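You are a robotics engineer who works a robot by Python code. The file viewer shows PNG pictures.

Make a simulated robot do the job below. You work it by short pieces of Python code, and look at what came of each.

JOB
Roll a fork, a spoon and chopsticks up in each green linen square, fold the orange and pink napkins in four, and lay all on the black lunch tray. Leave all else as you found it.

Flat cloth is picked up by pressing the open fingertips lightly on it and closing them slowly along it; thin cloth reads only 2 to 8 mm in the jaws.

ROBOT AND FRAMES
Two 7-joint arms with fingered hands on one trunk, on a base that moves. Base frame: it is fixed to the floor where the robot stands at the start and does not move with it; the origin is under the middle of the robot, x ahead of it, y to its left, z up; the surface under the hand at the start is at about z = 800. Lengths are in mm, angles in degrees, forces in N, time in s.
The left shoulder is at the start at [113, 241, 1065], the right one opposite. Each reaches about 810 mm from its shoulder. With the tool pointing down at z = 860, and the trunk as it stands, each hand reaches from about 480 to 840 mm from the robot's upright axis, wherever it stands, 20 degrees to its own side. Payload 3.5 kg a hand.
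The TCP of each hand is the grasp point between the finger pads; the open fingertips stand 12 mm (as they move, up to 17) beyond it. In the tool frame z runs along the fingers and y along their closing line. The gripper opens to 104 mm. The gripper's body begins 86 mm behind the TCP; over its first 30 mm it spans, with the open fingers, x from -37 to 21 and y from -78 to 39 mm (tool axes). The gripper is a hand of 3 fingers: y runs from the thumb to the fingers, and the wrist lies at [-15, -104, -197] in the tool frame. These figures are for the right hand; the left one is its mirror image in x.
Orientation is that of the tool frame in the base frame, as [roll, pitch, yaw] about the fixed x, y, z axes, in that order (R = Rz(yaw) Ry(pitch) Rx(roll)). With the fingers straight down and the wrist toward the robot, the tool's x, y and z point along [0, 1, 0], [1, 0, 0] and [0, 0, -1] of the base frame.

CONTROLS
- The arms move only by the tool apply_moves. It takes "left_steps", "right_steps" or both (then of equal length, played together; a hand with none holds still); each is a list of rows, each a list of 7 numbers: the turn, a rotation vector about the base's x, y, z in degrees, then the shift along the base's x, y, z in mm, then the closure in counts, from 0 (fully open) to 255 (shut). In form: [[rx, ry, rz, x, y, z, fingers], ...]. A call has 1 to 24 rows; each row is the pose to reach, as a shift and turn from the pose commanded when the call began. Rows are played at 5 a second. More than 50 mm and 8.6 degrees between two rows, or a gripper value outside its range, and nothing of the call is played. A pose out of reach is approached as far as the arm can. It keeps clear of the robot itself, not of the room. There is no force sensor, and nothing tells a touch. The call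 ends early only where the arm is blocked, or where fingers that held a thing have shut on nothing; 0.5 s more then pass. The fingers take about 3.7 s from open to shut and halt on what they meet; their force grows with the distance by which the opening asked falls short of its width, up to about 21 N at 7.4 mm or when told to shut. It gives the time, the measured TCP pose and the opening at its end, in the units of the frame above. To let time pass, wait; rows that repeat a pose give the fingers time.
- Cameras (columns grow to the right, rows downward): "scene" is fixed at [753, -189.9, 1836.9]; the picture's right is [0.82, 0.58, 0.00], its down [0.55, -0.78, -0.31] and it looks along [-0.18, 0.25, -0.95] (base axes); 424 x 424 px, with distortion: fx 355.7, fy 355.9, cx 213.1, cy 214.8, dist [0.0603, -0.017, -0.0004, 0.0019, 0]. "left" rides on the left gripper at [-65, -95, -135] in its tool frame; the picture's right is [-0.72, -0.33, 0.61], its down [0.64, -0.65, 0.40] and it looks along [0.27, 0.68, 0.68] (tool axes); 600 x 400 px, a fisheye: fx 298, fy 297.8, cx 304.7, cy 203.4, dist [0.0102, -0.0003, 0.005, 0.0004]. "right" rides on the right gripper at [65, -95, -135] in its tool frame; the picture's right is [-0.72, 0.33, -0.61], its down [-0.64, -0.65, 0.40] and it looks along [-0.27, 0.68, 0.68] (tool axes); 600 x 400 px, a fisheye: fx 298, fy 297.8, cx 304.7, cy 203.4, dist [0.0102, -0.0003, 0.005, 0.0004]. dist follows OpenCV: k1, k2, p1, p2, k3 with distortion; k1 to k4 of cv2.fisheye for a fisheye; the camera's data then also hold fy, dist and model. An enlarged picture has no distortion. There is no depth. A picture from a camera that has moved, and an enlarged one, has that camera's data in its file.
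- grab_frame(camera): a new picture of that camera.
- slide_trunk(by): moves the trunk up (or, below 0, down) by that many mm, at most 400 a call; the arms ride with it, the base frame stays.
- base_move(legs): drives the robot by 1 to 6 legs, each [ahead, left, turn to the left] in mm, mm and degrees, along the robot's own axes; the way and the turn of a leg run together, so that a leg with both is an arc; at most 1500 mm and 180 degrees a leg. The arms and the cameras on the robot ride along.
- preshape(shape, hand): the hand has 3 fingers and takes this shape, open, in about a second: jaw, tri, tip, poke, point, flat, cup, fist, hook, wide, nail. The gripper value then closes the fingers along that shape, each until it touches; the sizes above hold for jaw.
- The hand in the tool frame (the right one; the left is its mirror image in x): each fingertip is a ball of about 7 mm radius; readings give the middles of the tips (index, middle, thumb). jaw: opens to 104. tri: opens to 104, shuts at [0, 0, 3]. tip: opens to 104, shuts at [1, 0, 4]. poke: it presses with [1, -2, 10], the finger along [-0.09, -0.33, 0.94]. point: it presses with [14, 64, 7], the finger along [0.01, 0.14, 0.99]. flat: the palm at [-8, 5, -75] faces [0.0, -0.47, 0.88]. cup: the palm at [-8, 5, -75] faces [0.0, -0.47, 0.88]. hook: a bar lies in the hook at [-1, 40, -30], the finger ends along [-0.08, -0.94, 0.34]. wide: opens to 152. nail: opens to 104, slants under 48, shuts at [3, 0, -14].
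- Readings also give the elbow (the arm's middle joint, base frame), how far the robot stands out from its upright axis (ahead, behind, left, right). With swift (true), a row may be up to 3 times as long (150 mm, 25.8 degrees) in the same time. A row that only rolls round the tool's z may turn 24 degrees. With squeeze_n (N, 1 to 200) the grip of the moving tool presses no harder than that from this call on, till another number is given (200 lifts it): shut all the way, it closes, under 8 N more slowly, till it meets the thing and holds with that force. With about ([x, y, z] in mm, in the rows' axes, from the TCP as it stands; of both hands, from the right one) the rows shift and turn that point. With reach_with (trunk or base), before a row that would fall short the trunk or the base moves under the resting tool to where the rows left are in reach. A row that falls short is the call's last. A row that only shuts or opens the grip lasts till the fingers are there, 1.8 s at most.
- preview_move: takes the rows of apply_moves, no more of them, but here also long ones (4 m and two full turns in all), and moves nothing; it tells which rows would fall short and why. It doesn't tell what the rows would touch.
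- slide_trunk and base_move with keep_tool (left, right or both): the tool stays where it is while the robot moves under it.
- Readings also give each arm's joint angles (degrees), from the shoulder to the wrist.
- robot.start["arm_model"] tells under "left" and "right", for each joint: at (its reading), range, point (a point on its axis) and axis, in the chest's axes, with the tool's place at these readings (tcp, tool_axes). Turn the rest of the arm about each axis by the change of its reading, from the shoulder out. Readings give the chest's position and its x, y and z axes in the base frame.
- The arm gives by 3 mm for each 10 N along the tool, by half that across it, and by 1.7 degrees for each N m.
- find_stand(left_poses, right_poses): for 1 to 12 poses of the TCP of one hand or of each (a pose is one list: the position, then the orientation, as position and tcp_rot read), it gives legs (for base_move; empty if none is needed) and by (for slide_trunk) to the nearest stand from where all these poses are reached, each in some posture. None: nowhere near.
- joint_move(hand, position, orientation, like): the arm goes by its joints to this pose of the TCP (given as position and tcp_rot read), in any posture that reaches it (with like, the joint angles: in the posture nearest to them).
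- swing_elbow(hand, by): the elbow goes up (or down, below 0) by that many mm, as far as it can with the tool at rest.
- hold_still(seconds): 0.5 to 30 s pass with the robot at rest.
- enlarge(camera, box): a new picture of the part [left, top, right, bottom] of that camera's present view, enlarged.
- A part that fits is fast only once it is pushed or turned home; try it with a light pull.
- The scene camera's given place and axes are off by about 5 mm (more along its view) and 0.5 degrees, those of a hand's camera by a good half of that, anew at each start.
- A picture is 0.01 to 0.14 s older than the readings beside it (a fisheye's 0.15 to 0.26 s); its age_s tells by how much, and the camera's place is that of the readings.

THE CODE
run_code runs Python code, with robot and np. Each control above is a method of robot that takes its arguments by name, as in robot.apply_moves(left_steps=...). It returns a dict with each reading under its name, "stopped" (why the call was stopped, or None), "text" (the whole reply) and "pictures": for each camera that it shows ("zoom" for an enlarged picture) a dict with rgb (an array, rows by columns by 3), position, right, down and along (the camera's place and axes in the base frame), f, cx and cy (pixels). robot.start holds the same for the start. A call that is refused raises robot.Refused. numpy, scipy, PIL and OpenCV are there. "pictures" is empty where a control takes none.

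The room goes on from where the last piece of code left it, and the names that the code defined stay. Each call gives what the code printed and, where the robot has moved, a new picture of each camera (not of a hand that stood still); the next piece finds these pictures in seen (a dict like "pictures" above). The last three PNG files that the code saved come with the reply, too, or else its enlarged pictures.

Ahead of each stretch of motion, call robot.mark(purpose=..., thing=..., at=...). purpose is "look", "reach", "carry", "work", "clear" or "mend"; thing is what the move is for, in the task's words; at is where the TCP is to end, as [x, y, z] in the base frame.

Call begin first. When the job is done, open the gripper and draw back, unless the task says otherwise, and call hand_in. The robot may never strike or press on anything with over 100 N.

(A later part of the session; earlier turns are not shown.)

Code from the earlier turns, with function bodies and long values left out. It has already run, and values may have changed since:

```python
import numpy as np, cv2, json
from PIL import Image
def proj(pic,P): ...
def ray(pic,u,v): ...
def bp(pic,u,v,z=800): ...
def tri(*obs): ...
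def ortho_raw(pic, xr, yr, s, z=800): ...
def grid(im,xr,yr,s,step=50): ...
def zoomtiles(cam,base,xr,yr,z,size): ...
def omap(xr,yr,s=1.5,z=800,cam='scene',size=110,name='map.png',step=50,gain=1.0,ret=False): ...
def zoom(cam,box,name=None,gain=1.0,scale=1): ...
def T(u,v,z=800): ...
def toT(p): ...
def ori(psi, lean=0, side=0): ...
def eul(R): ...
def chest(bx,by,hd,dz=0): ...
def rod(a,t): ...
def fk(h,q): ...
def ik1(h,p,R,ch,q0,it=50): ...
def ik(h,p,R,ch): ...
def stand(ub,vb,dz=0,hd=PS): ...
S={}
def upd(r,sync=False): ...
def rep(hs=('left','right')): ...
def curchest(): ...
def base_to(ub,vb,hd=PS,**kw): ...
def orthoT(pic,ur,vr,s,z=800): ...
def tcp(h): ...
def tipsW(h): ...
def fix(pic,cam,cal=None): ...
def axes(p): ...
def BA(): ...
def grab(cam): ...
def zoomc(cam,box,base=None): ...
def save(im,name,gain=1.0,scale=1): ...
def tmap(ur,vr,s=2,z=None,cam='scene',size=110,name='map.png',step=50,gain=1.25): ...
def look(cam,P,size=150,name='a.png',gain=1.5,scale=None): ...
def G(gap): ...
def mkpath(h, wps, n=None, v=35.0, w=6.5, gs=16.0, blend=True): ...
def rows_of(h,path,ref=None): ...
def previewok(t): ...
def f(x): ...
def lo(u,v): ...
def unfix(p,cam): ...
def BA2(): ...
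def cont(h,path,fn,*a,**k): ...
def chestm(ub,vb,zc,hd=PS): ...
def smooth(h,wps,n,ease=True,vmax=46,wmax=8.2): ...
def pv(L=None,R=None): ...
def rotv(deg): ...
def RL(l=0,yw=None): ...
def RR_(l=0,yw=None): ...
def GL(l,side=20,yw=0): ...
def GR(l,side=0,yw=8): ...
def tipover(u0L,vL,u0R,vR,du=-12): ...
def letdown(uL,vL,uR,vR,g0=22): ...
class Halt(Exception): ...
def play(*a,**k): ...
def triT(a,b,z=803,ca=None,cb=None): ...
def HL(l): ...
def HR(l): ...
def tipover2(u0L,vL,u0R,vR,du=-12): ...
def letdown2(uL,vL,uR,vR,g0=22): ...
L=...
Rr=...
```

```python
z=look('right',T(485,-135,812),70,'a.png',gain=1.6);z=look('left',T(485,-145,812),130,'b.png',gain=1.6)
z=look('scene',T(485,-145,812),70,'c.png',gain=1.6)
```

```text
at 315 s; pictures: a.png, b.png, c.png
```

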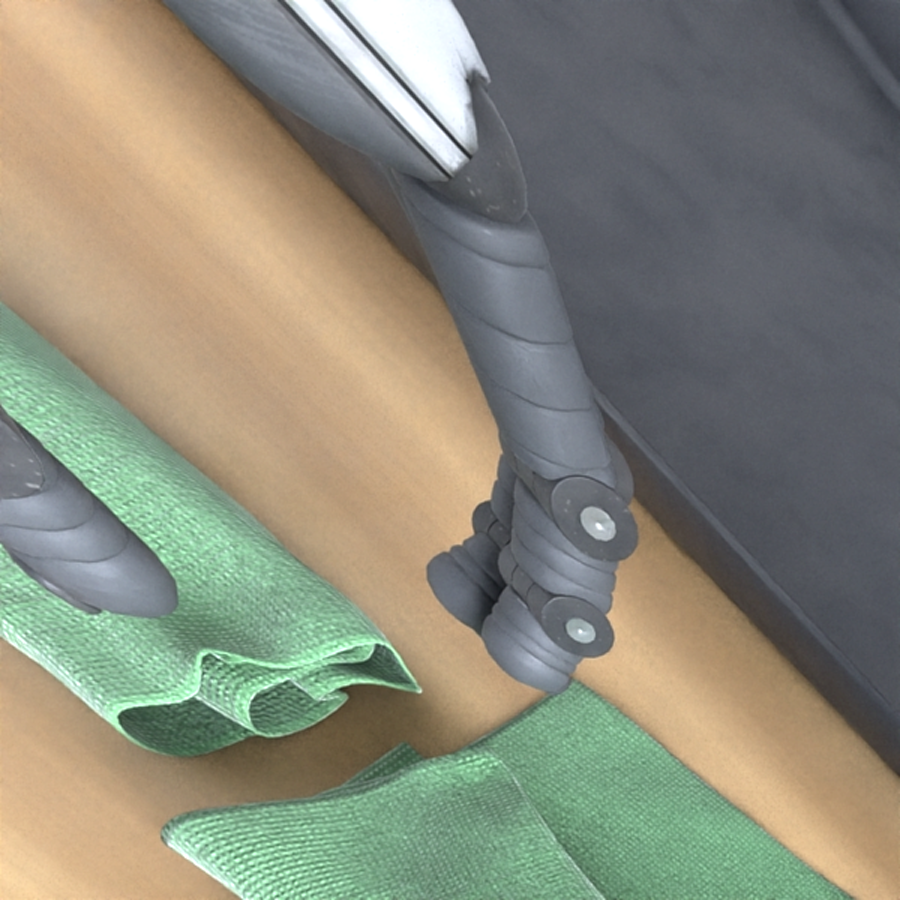

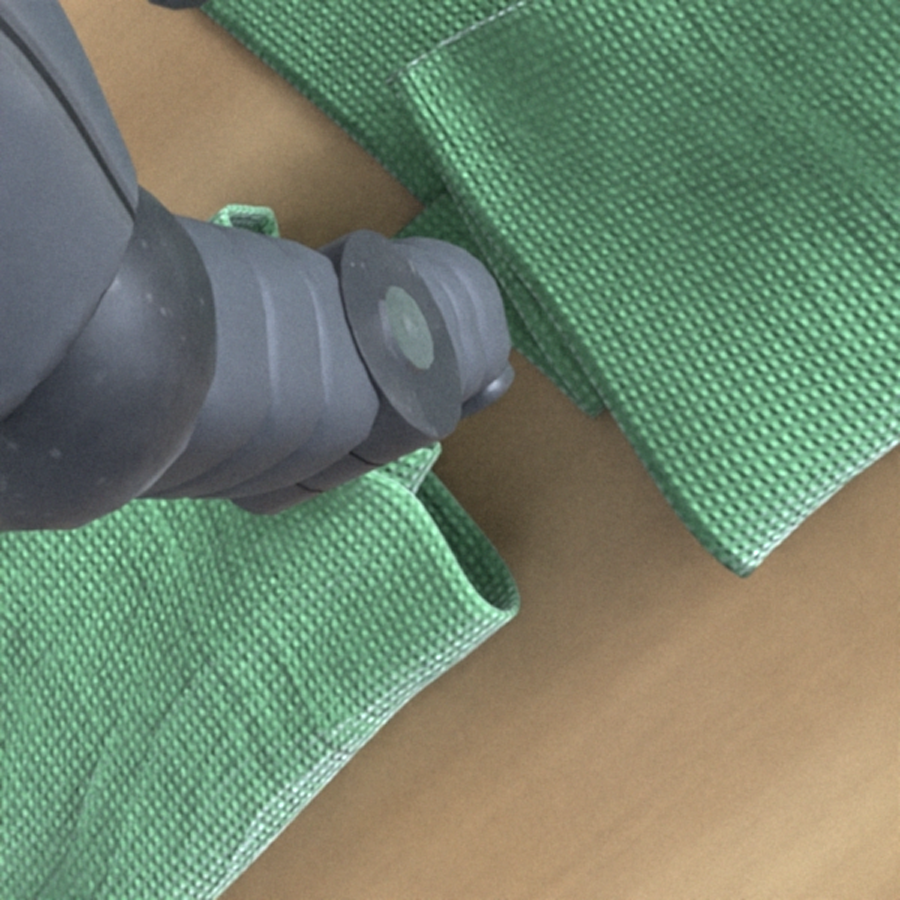

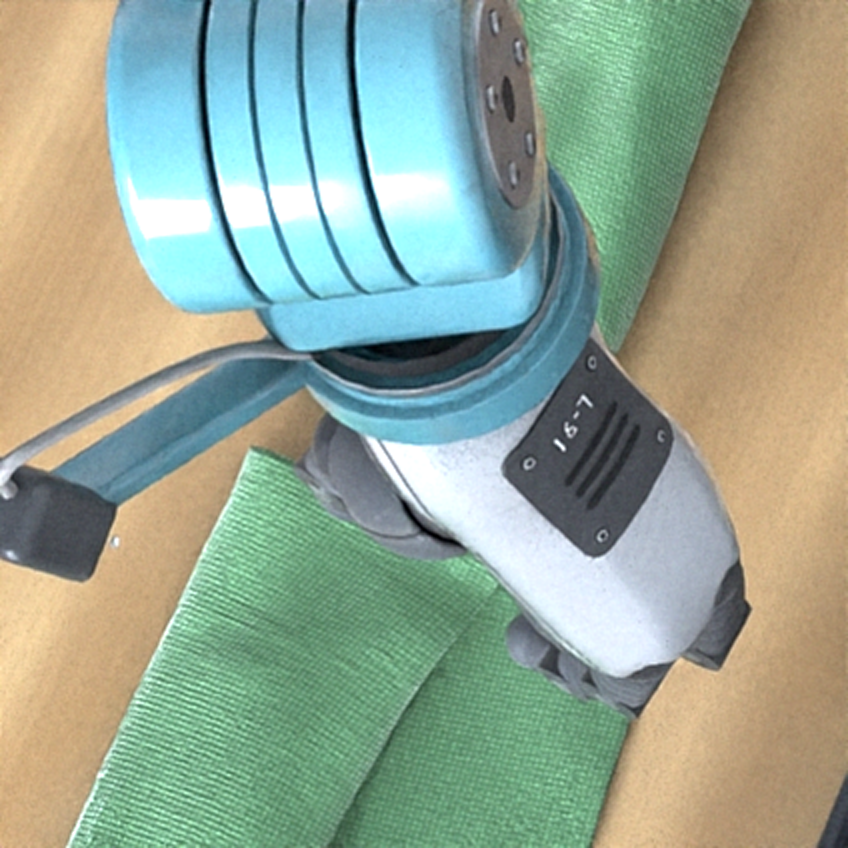

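```python
base=grab('right'); c=proj(base,T(488,-138,810)); print(c)
z=zoomc('right',[0,18,50,68],base); save(z['rgb'],'a.png',1.7,1.5)
print(z['rgb'].shape)
im=Image.open('a.png'); print(im.size)
```

```text
[12.47238993 49.24231299]
(600, 600, 3)
(900, 900)
at 315 s; pictures: a.png
```

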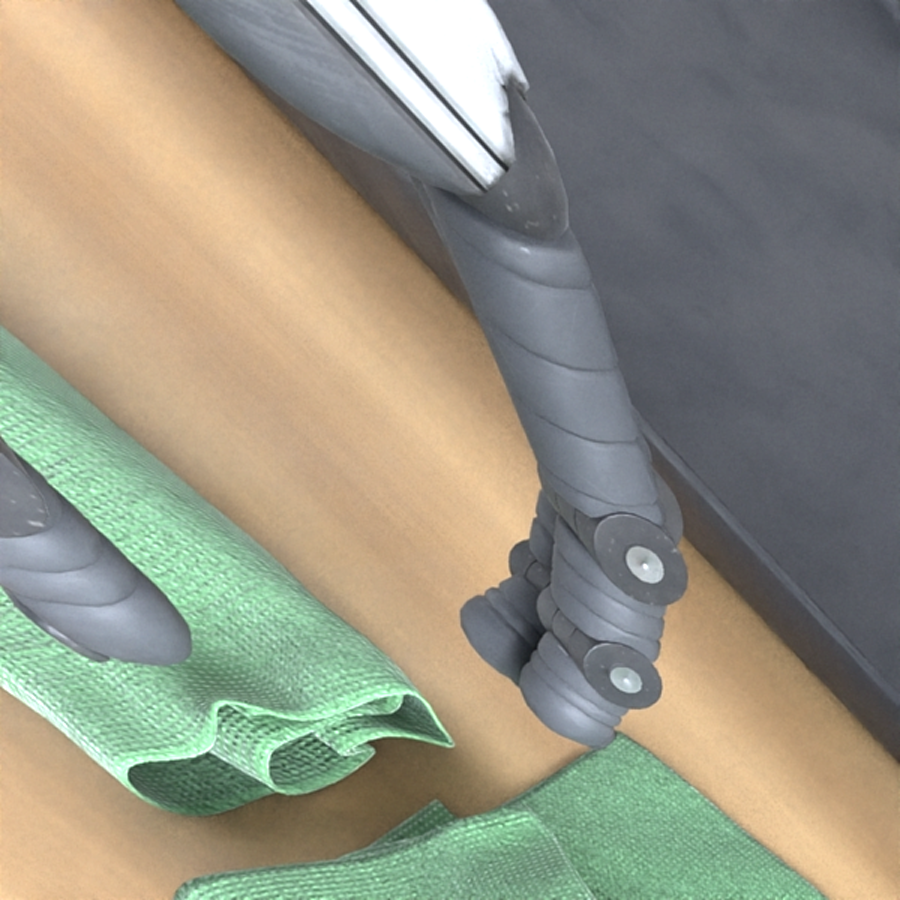

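```python
im=Image.open('a.png').crop((100,640,480,840)).resize((1330,700),Image.LANCZOS); im.save('b.png')
```

```text
at 315 s; pictures: b.png
```

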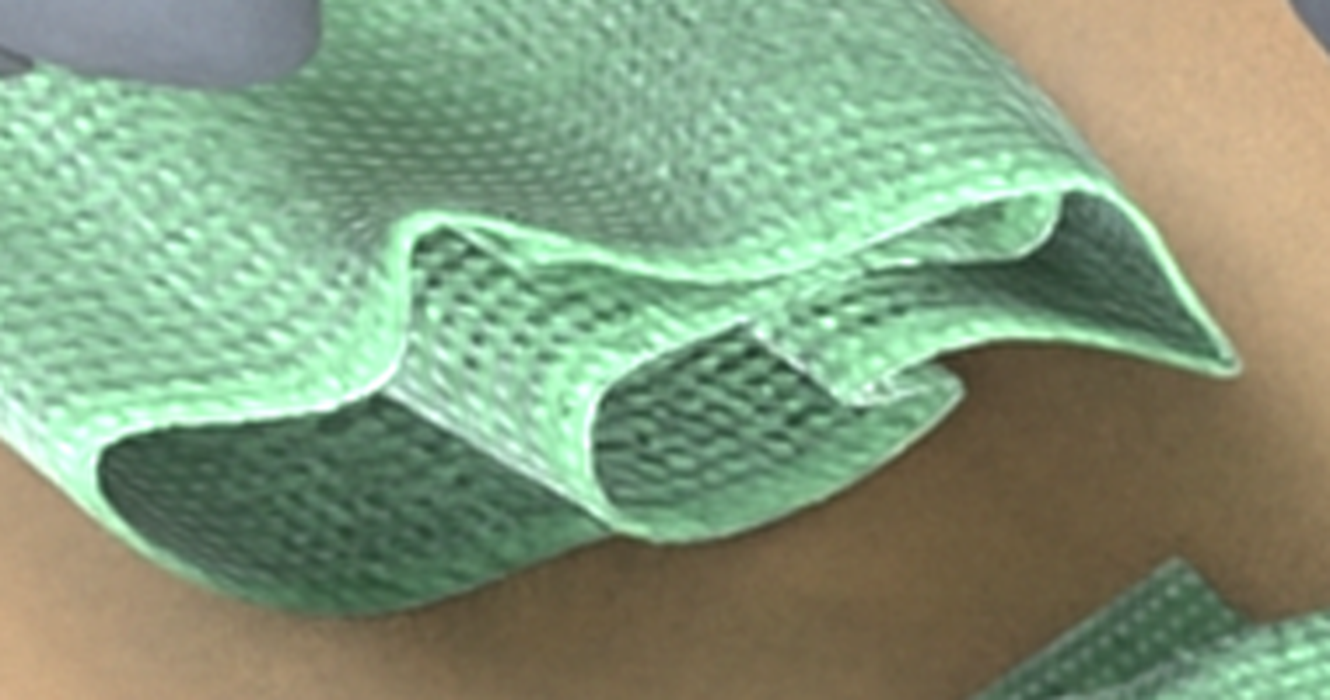

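```python
robot.mark(purpose='reach',thing='green linen square',at=T(543.5,-210,811).tolist())
L=smooth('left',[(T(535,-198,852),RL(10,9),G(24)),(T(543.5,-210,826),RL(2.5,10),G(16))],8)
Rr=smooth('right',[(T(552,-400,856),RR_(10,9),G(20)),(T(559.5,-380,828),RR_(3,10),G(12))],8)
L=cont('left',L,mkpath,[(T(543.5,-210,811),None,None,3)]); Rr=cont('right',Rr,mkpath,[(T(559.5,-380,811),None,None,3)])
play(L,Rr)
print(np.round([toT(p) for p in tipsW('left')],1));print(np.round([toT(p) for p in tipsW('right')],1))
z=look('left',T(540,-215,808),200,'a.png');z=look('right',T(550,-380,808),200,'b.png')
```

```text
left T [ 543.5 -210.6  812.6] err [ 0.  -0.6  1.6] rot err 0.2 gap 13.7 g 216 tips [[-6.7, 13.3, 2.7], [10.3, 14.4, 4.1], [0.4, -14.9, 3.2]] q [48, 31, -80, 100, 16, -66, 68] elb [ 334.   70. 1073.]
right T [ 559.3 -379.8  812.7] err [-0.2  0.2  1.7] rot err 0.2 gap 11.2 g 226 tips [[5.9, 12.5, 3.4], [-10.8, 13.7, 4.4], [0.0, -14.1, 3.0]] q [35, 23, -61, 96, 12, -69, 52] elb [ 303. -638. 1029.]
t 317.8 stopped None
[[ 555.4 -219.5  809.4]
 [ 559.3 -203.   807.8]
 [ 528.8 -207.7  810. ]]
[[ 570.4 -371.8  808.8]
 [ 574.5 -388.   807.5]
 [ 545.3 -382.2  810.4]]
at 318 s; pictures: scene, right, left, a.png, b.png
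```

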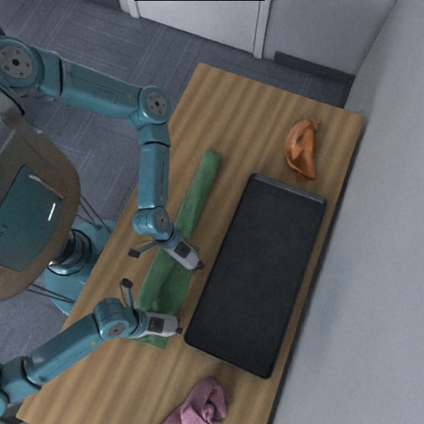

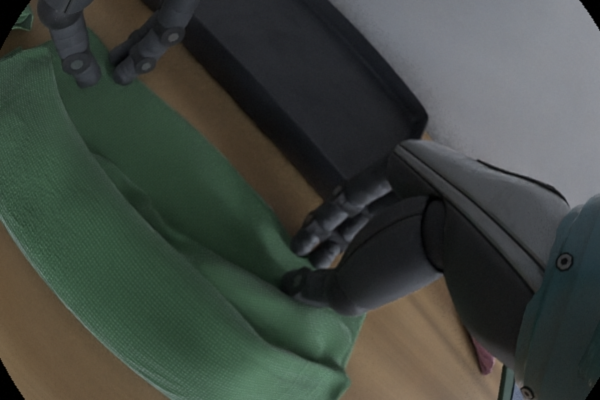

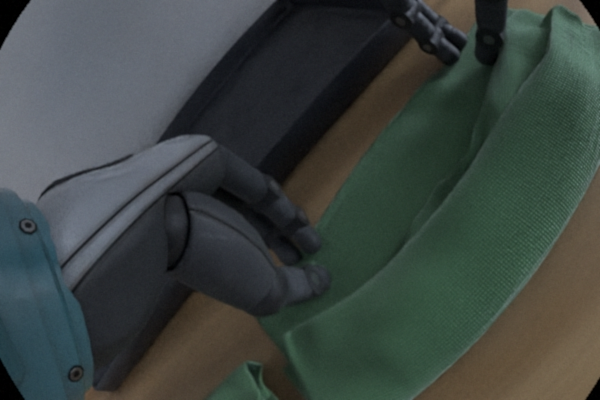

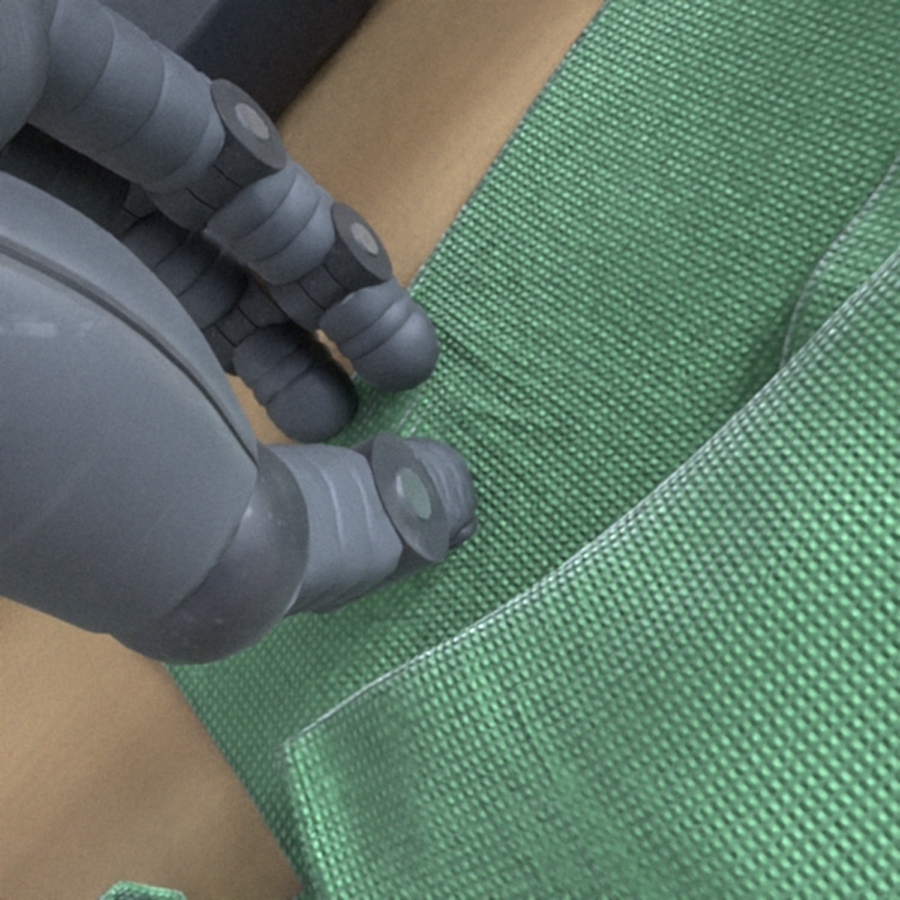

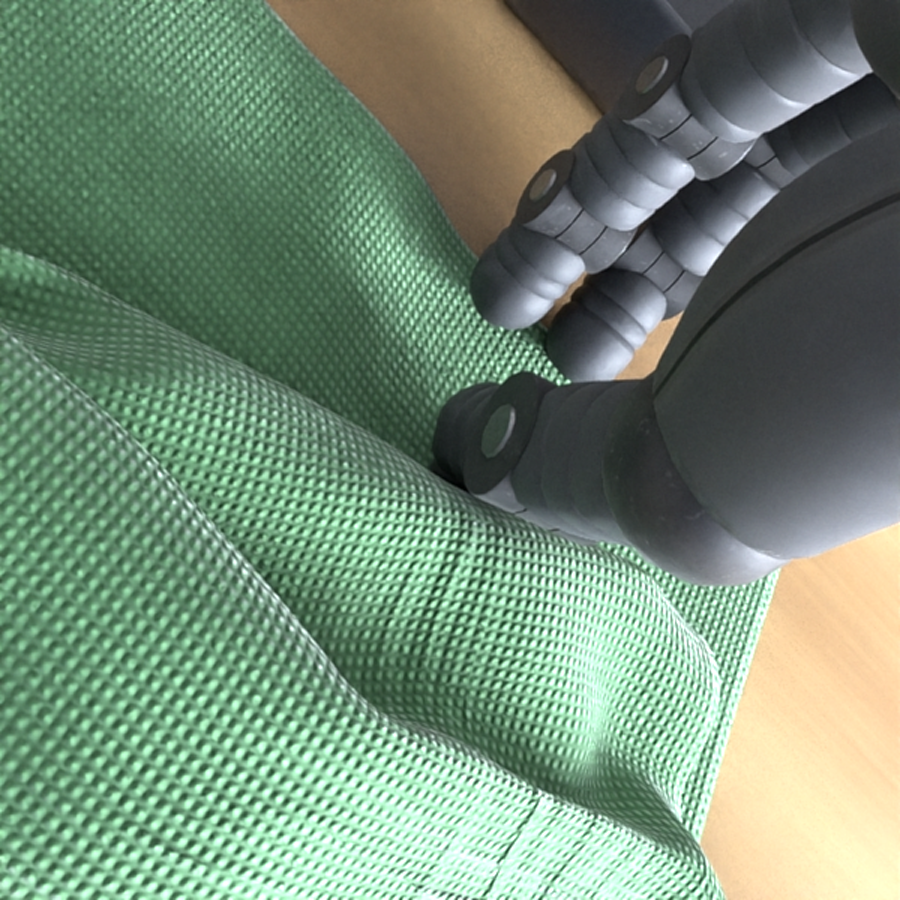

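```python
L=mkpath('left',[(T(540,-210,813.5),RL(1,10),G(21),2),(T(532.5,-210,813.5),RL(0,10),G(32),3),(T(532.5,-210,808.5),RL(-1,10),None,2)])
Rr=mkpath('right',[(T(555,-380,813.5),RR_(1,10),G(18),2),(T(544,-380,813.5),RR_(0,10),G(36),3),(T(544,-380,808.5),RR_(-1,10),None,2)])
play(L,Rr)
print(np.round([toT(p) for p in tipsW('left')],1));print(np.round([toT(p) for p in tipsW('right')],1))
z=look('left',T(530,-215,808),200,'a.png');z=look('right',T(540,-380,808),200,'b.png')
```

```text
left T [ 532.3 -210.5  812.6] err [-0.2 -0.5  4.1] rot err 0.1 gap 31.3 g 177 tips [[-5.6, 23.1, 3.9], [11.6, 23.2, 3.4], [1.2, -24.0, 3.4]] q [45, 32, -81, 104, 9, -67, 72] elb [ 323.   75. 1066.]
right T [ 544.  -379.4  812.2] err [0.  0.6 3.7] rot err 0.2 gap 35.6 g 167 tips [[5.6, 25.6, 4.1], [-10.7, 25.3, 4.3], [0.7, -25.9, 3.1]] q [33, 25, -63, 100, 5, -69, 56] elb [ 291. -647. 1024.]
t 319.7 stopped None
[[ 554.1 -220.   809.1]
 [ 557.2 -203.1  809.6]
 [ 508.9 -205.1  808.8]]
[[ 568.3 -369.5  808.4]
 [ 570.9 -385.6  808.3]
 [ 518.5 -383.2  808.7]]
at 320 s; pictures: scene, right, left, a.png, b.png
```

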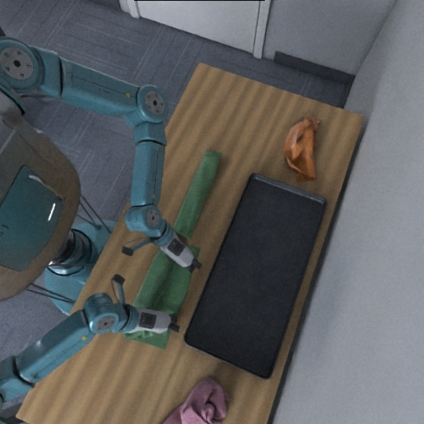

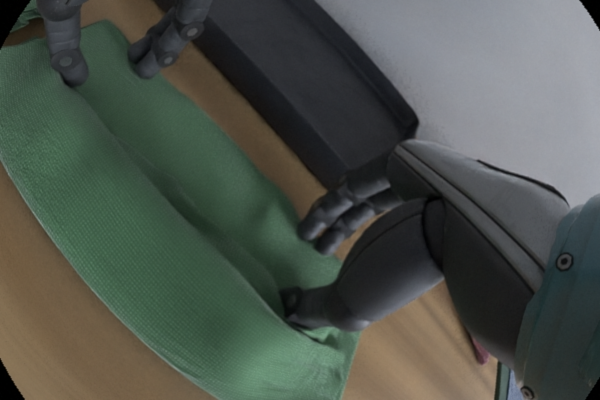

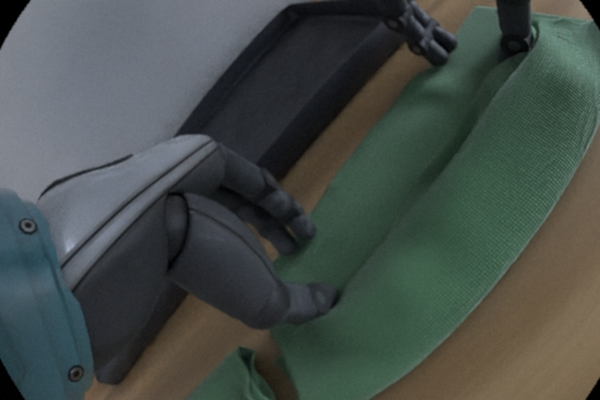

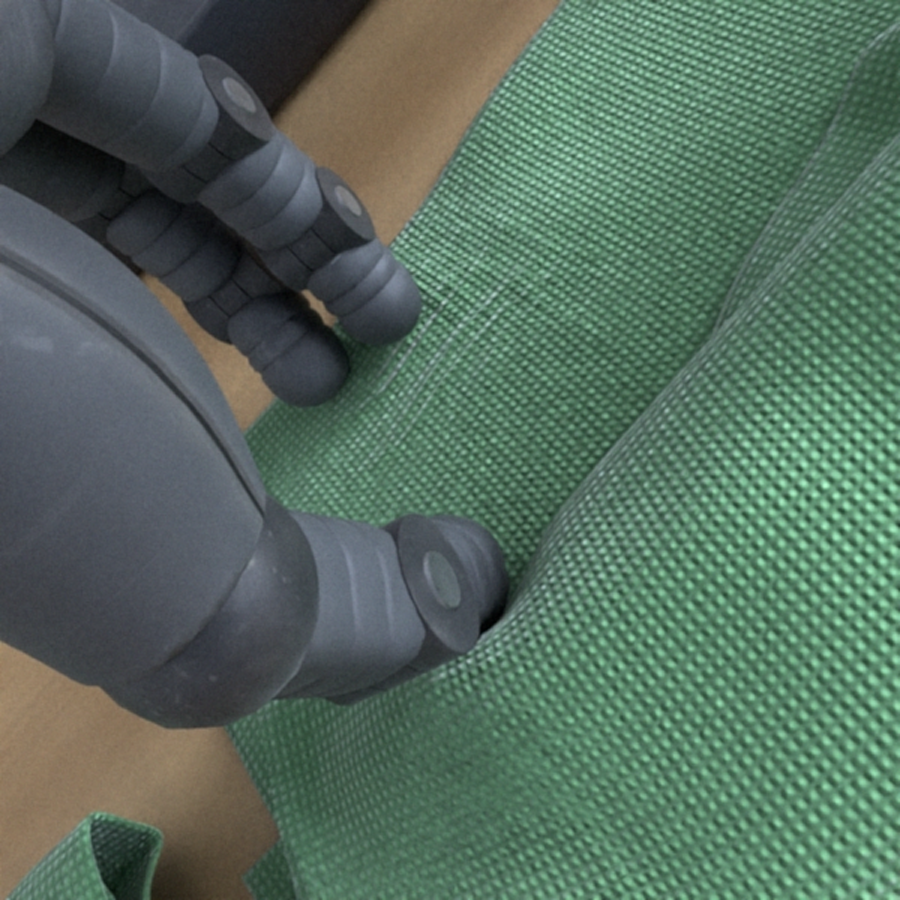

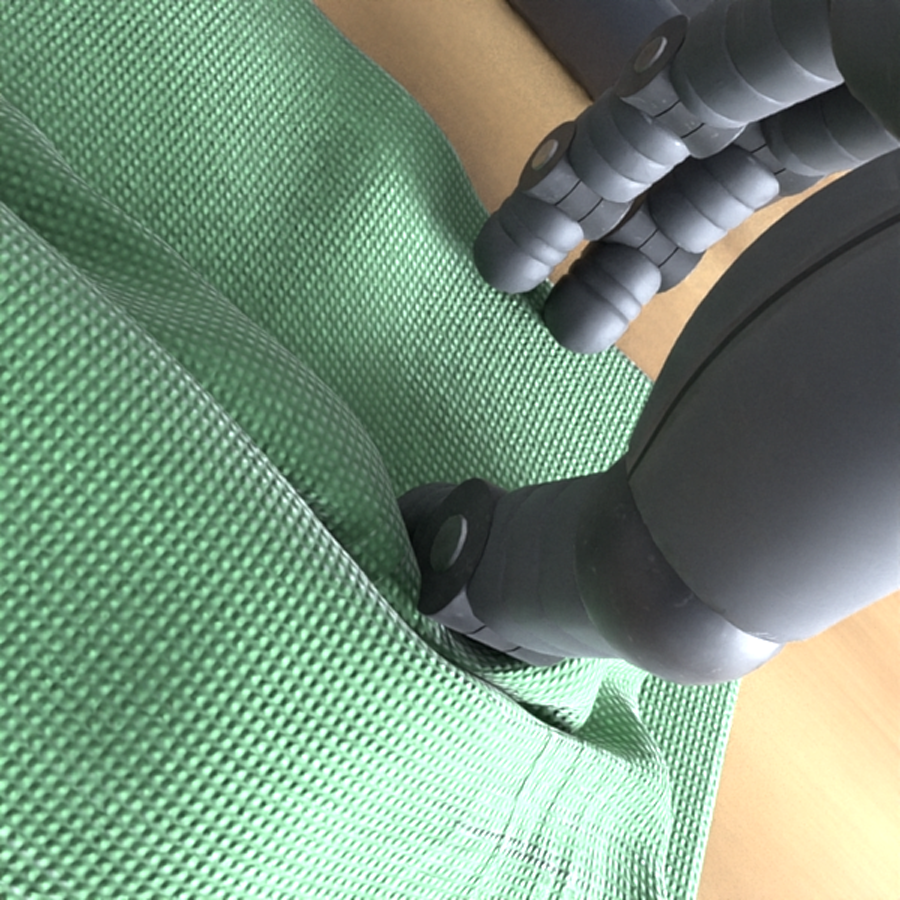

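```python
L=mkpath('left',[(T(528,-210,808),None,255,11),(None,None,255,2)])
Rr=mkpath('right',[(T(539,-380,808),None,255,11),(None,None,255,2)])
play(L,Rr,squeeze_n=18,quiet=True); print(S['left_finger_gap'],S['right_finger_gap'])
robot.mark(purpose='work',thing='green linen square',at=T(430,-210,830).tolist())
if min(S['left_finger_gap'],S['right_finger_gap'])>2:
    L=mkpath('left',[(T(536,-210,850),RL(-3,10),None,5)])
    Rr=mkpath('right',[(T(545,-381,850),RR_(-3,10),None,5)])
    play(L,Rr)
z=look('left',T(495,-300,815),330,'a.png');z=look('right',T(495,-300,815),330,'b.png')
```

```text
1.4 6.5
at 324 s; pictures: scene, right, left, a.png, b.png
```

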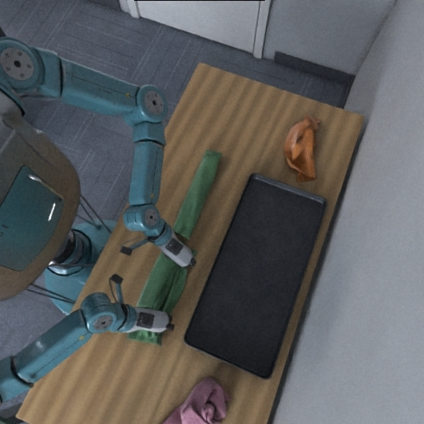

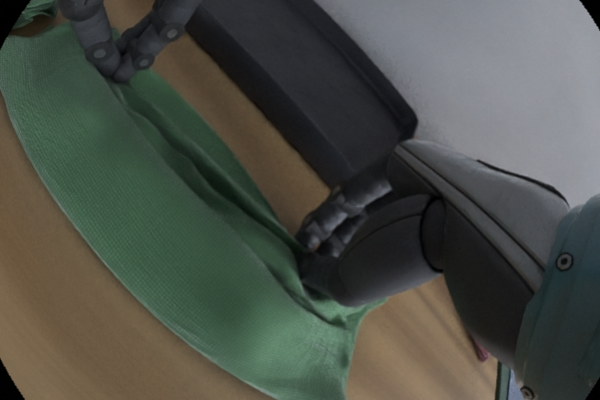

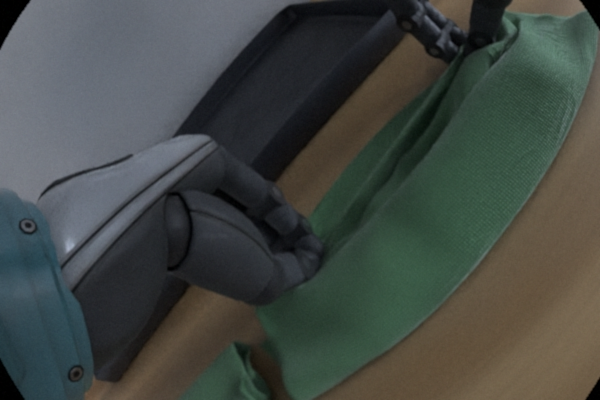

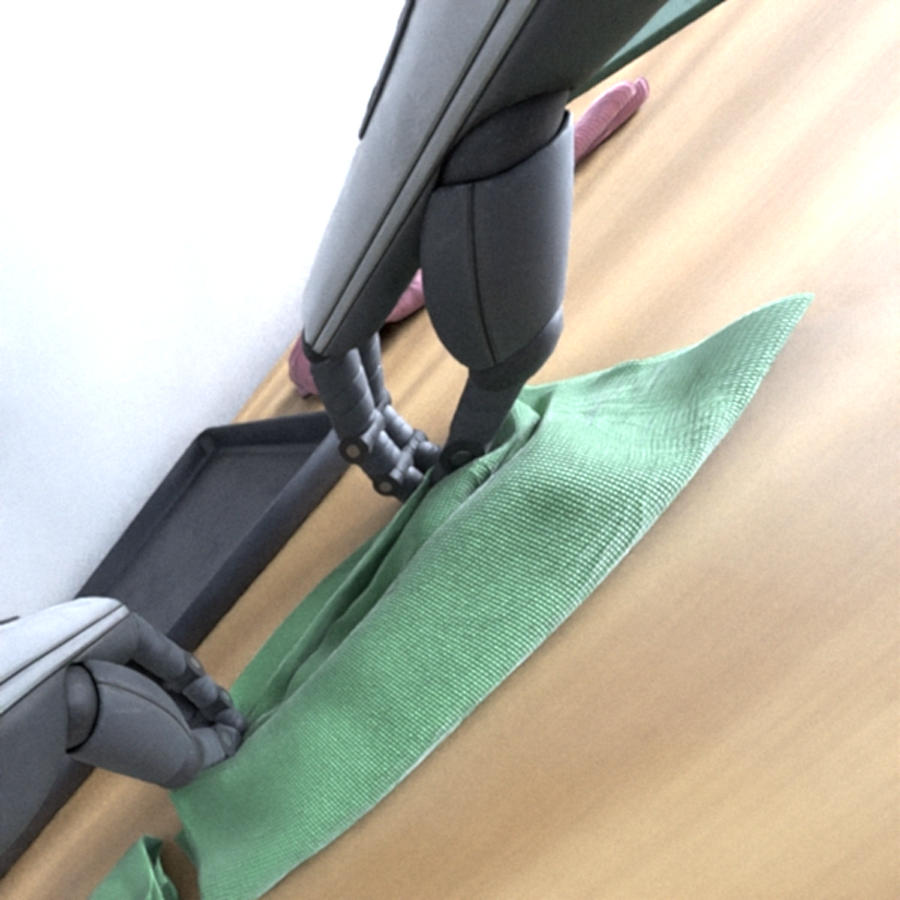

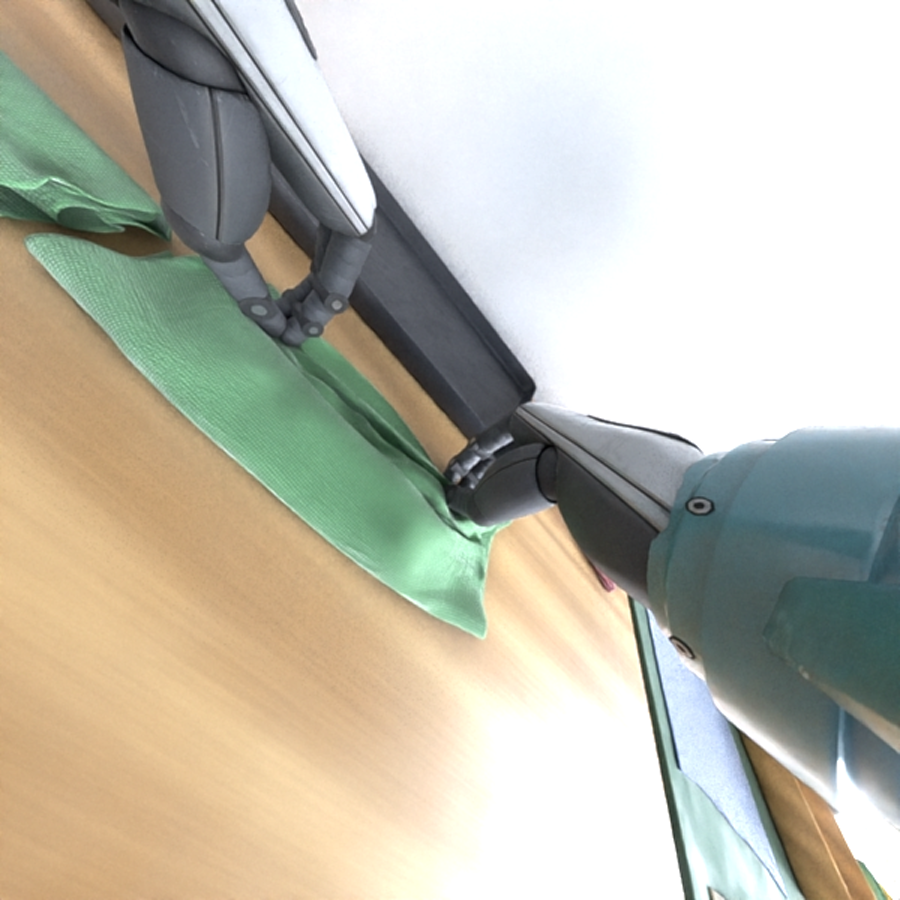

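```python
L=mkpath('left',[(T(534,-210,832),RL(-2,10),None,4)])
Rr=mkpath('right',[(T(544,-380,832),RR_(-2,10),None,4)])
play(L,Rr)
z=look('left',T(530,-215,822),200,'a.png');z=look('right',T(520,-250,815),240,'b.png')
tmap((380,630),(-490,-120),s=2.5,z=808,cam='scene',name='map.png',step=20)
```

```text
left T [ 533.8 -210.2  832.6] err [-0.2 -0.2  0.6] rot err 0.2 gap 1.1 g 255 tips [[-6.8, 4.3, 2.1], [9.7, 2.1, 2.1], [0.9, -1.2, -0.3]] q [46, 33, -80, 108, 9, -70, 71] elb [ 325.   79. 1070.]
right T [ 543.9 -380.1  832.8] err [-0.1 -0.1  0.8] rot err 0.1 gap 6.5 g 255 tips [[8.0, 9.6, 3.4], [-10.9, 8.4, 2.8], [1.1, -2.3, 0.1]] q [33, 26, -62, 105, 5, -71, 56] elb [ 291. -652. 1026.]
t 325.1 stopped None
at 325 s; pictures: scene, right, left, a.png, b.png, map.png
```

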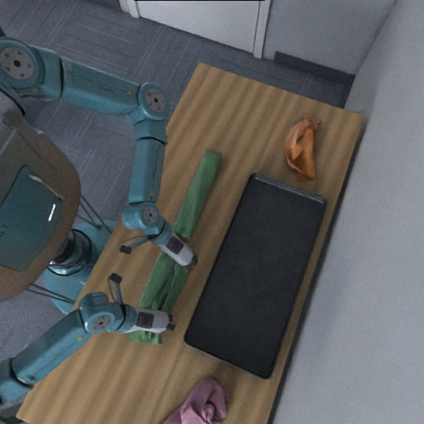

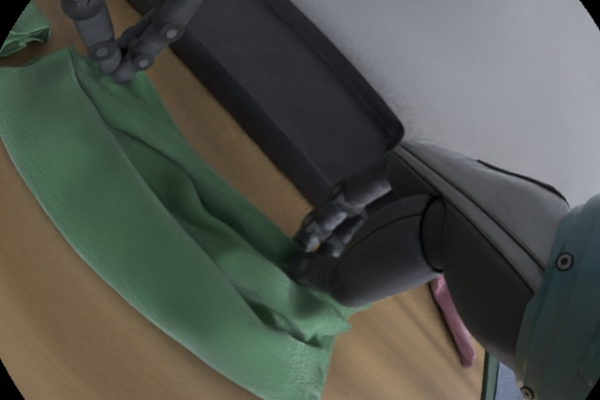

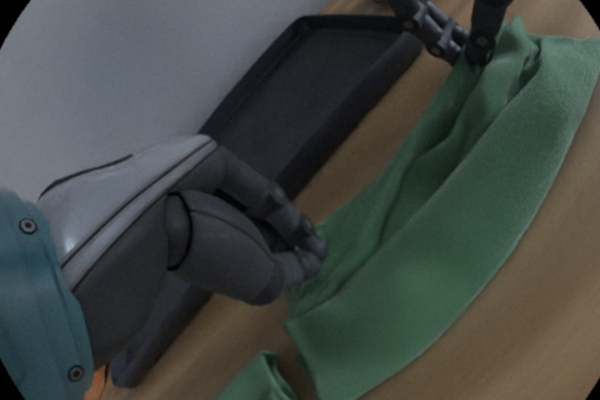

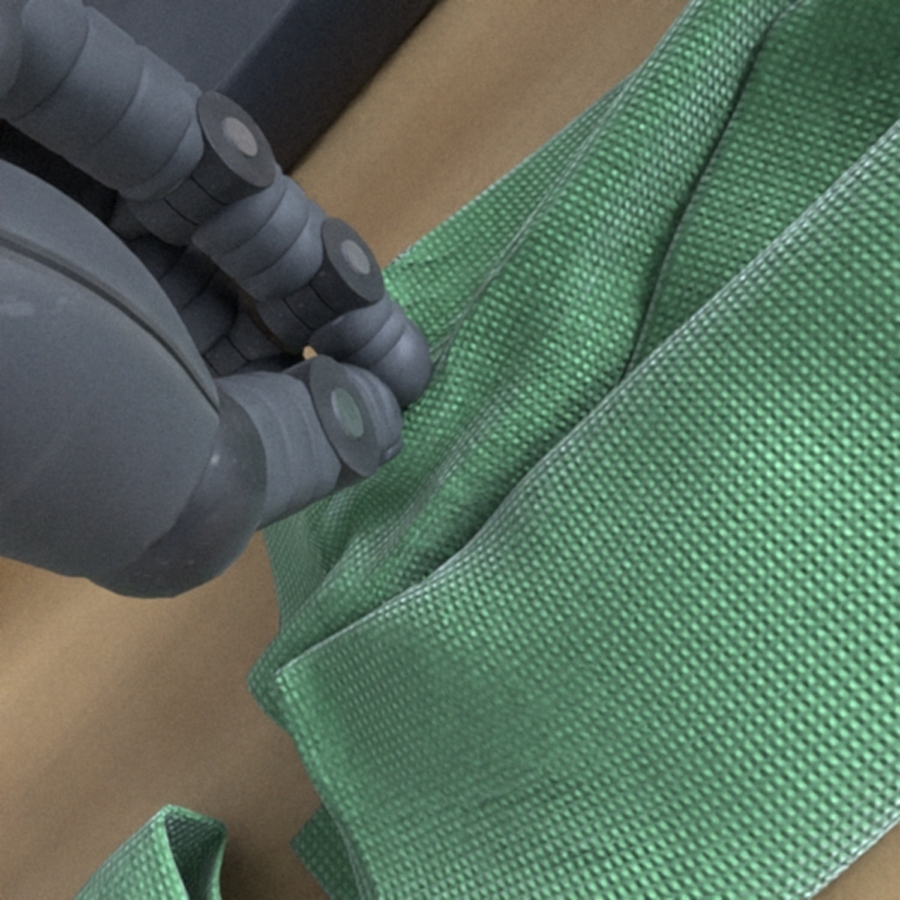

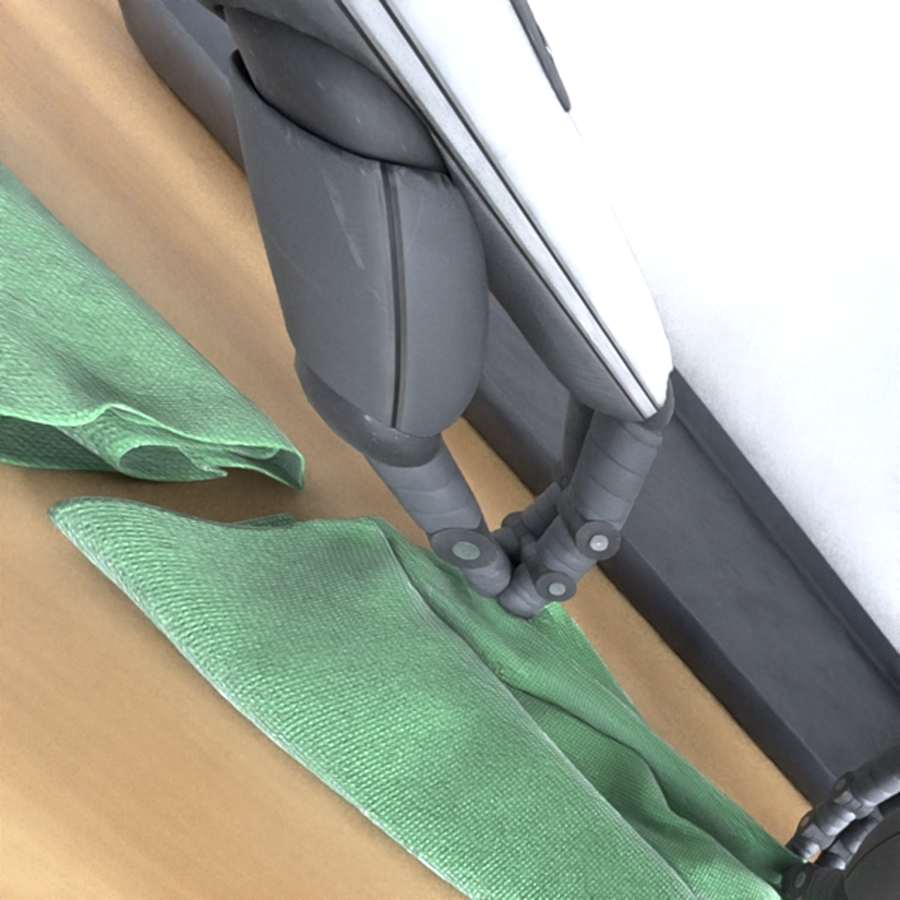

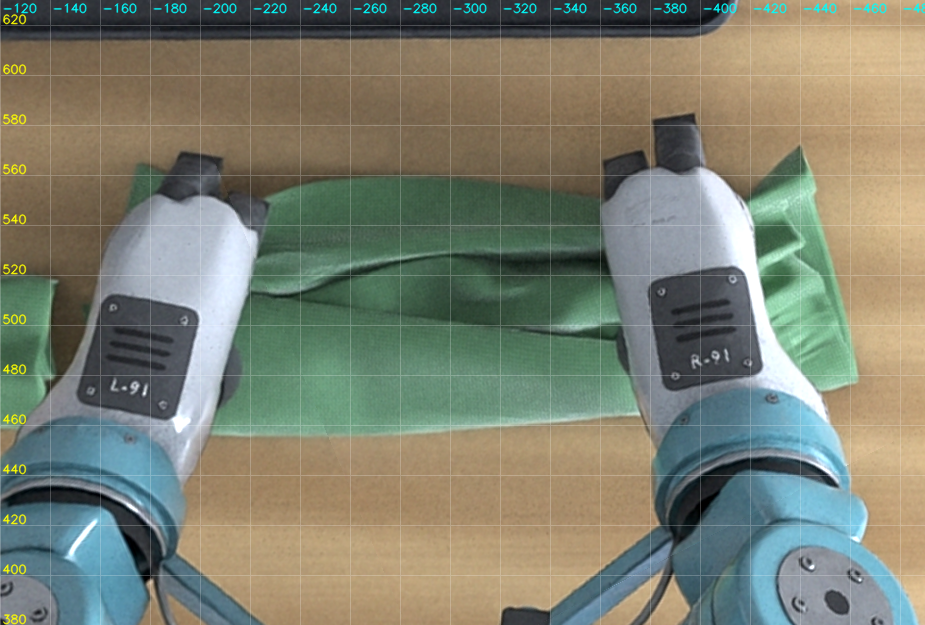

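```python
tmap((460,590),(-320,-140),s=5,z=803,cam='left',size=160,name='a.png',step=10)
tmap((460,590),(-320,-140),s=5,z=803,cam='right',size=120,name='b.png',step=10)
```

```text
at 325 s; pictures: a.png, b.png
```

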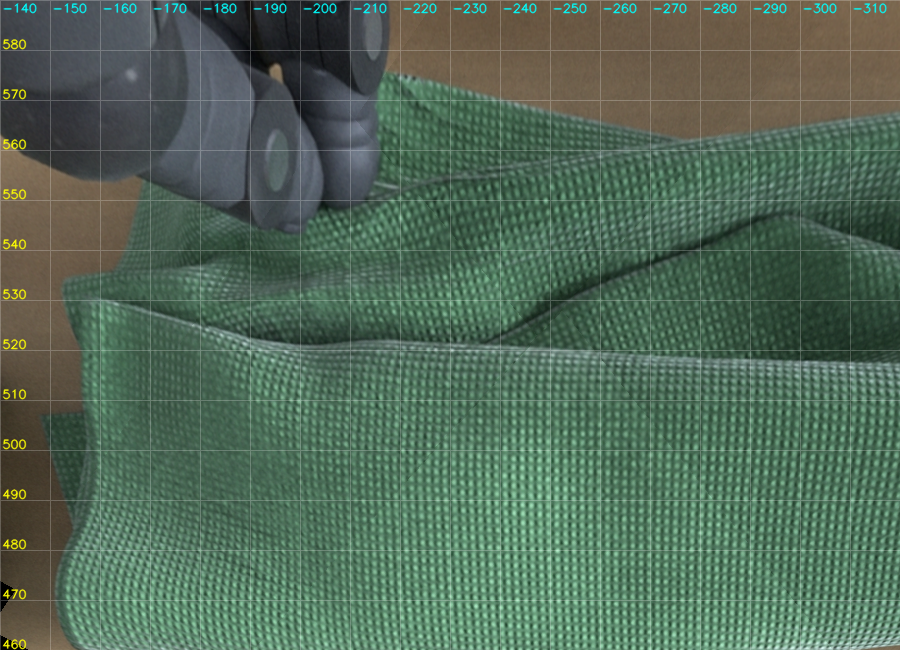

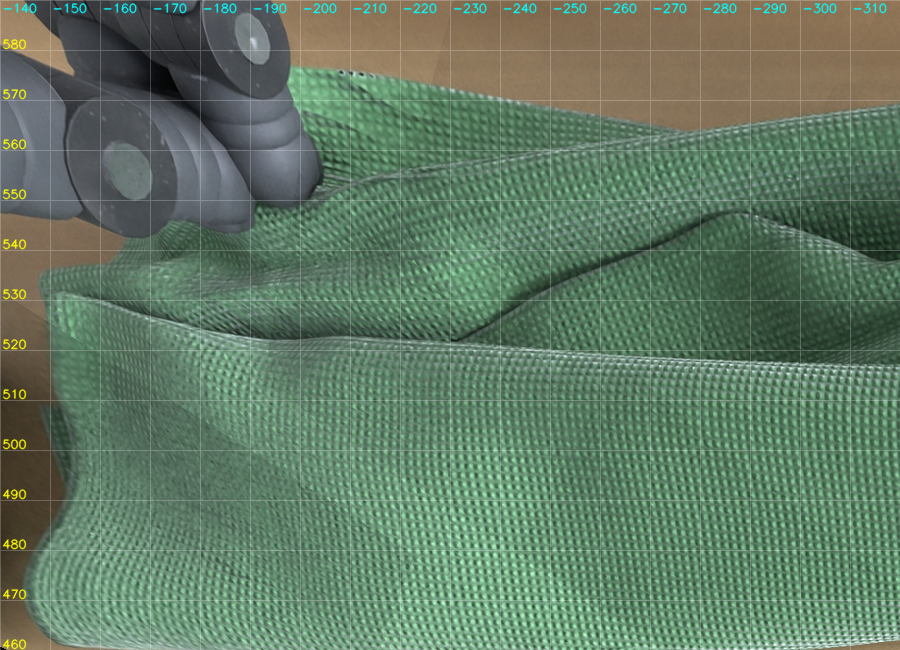

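```python
L=mkpath('left',[(T(536,-211,862),RL(-3,10),None,5)])
Rr=mkpath('right',[(T(545,-379,862),RR_(-3,10),None,5)])
play(L,Rr)
z=look('left',T(505,-290,825),300,'a.png');z=look('right',T(505,-290,825),300,'b.png')
tmap((380,630),(-490,-120),s=2.5,z=808,cam='scene',name='map.png',step=20)
```

```text
left T [ 535.8 -210.8  861.7] err [-0.2  0.2 -0.3] rot err 0.2 gap 1.1 g 255 tips [[-6.8, 4.3, 2.1], [9.7, 2.1, 2.1], [0.9, -1.2, -0.3]] q [48, 34, -80, 112, 11, -73, 71] elb [ 332.   85. 1081.]
right T [ 545.4 -379.   862. ] err [0.4 0.  0. ] rot err 0.2 gap 6.5 g 255 tips [[8.0, 9.6, 3.4], [-10.9, 8.4, 2.8], [1.1, -2.3, 0.1]] q [34, 26, -61, 109, 6, -76, 55] elb [ 296. -654. 1031.]
t 326.8 stopped None
at 327 s; pictures: scene, right, left, a.png, b.png, map.png
```

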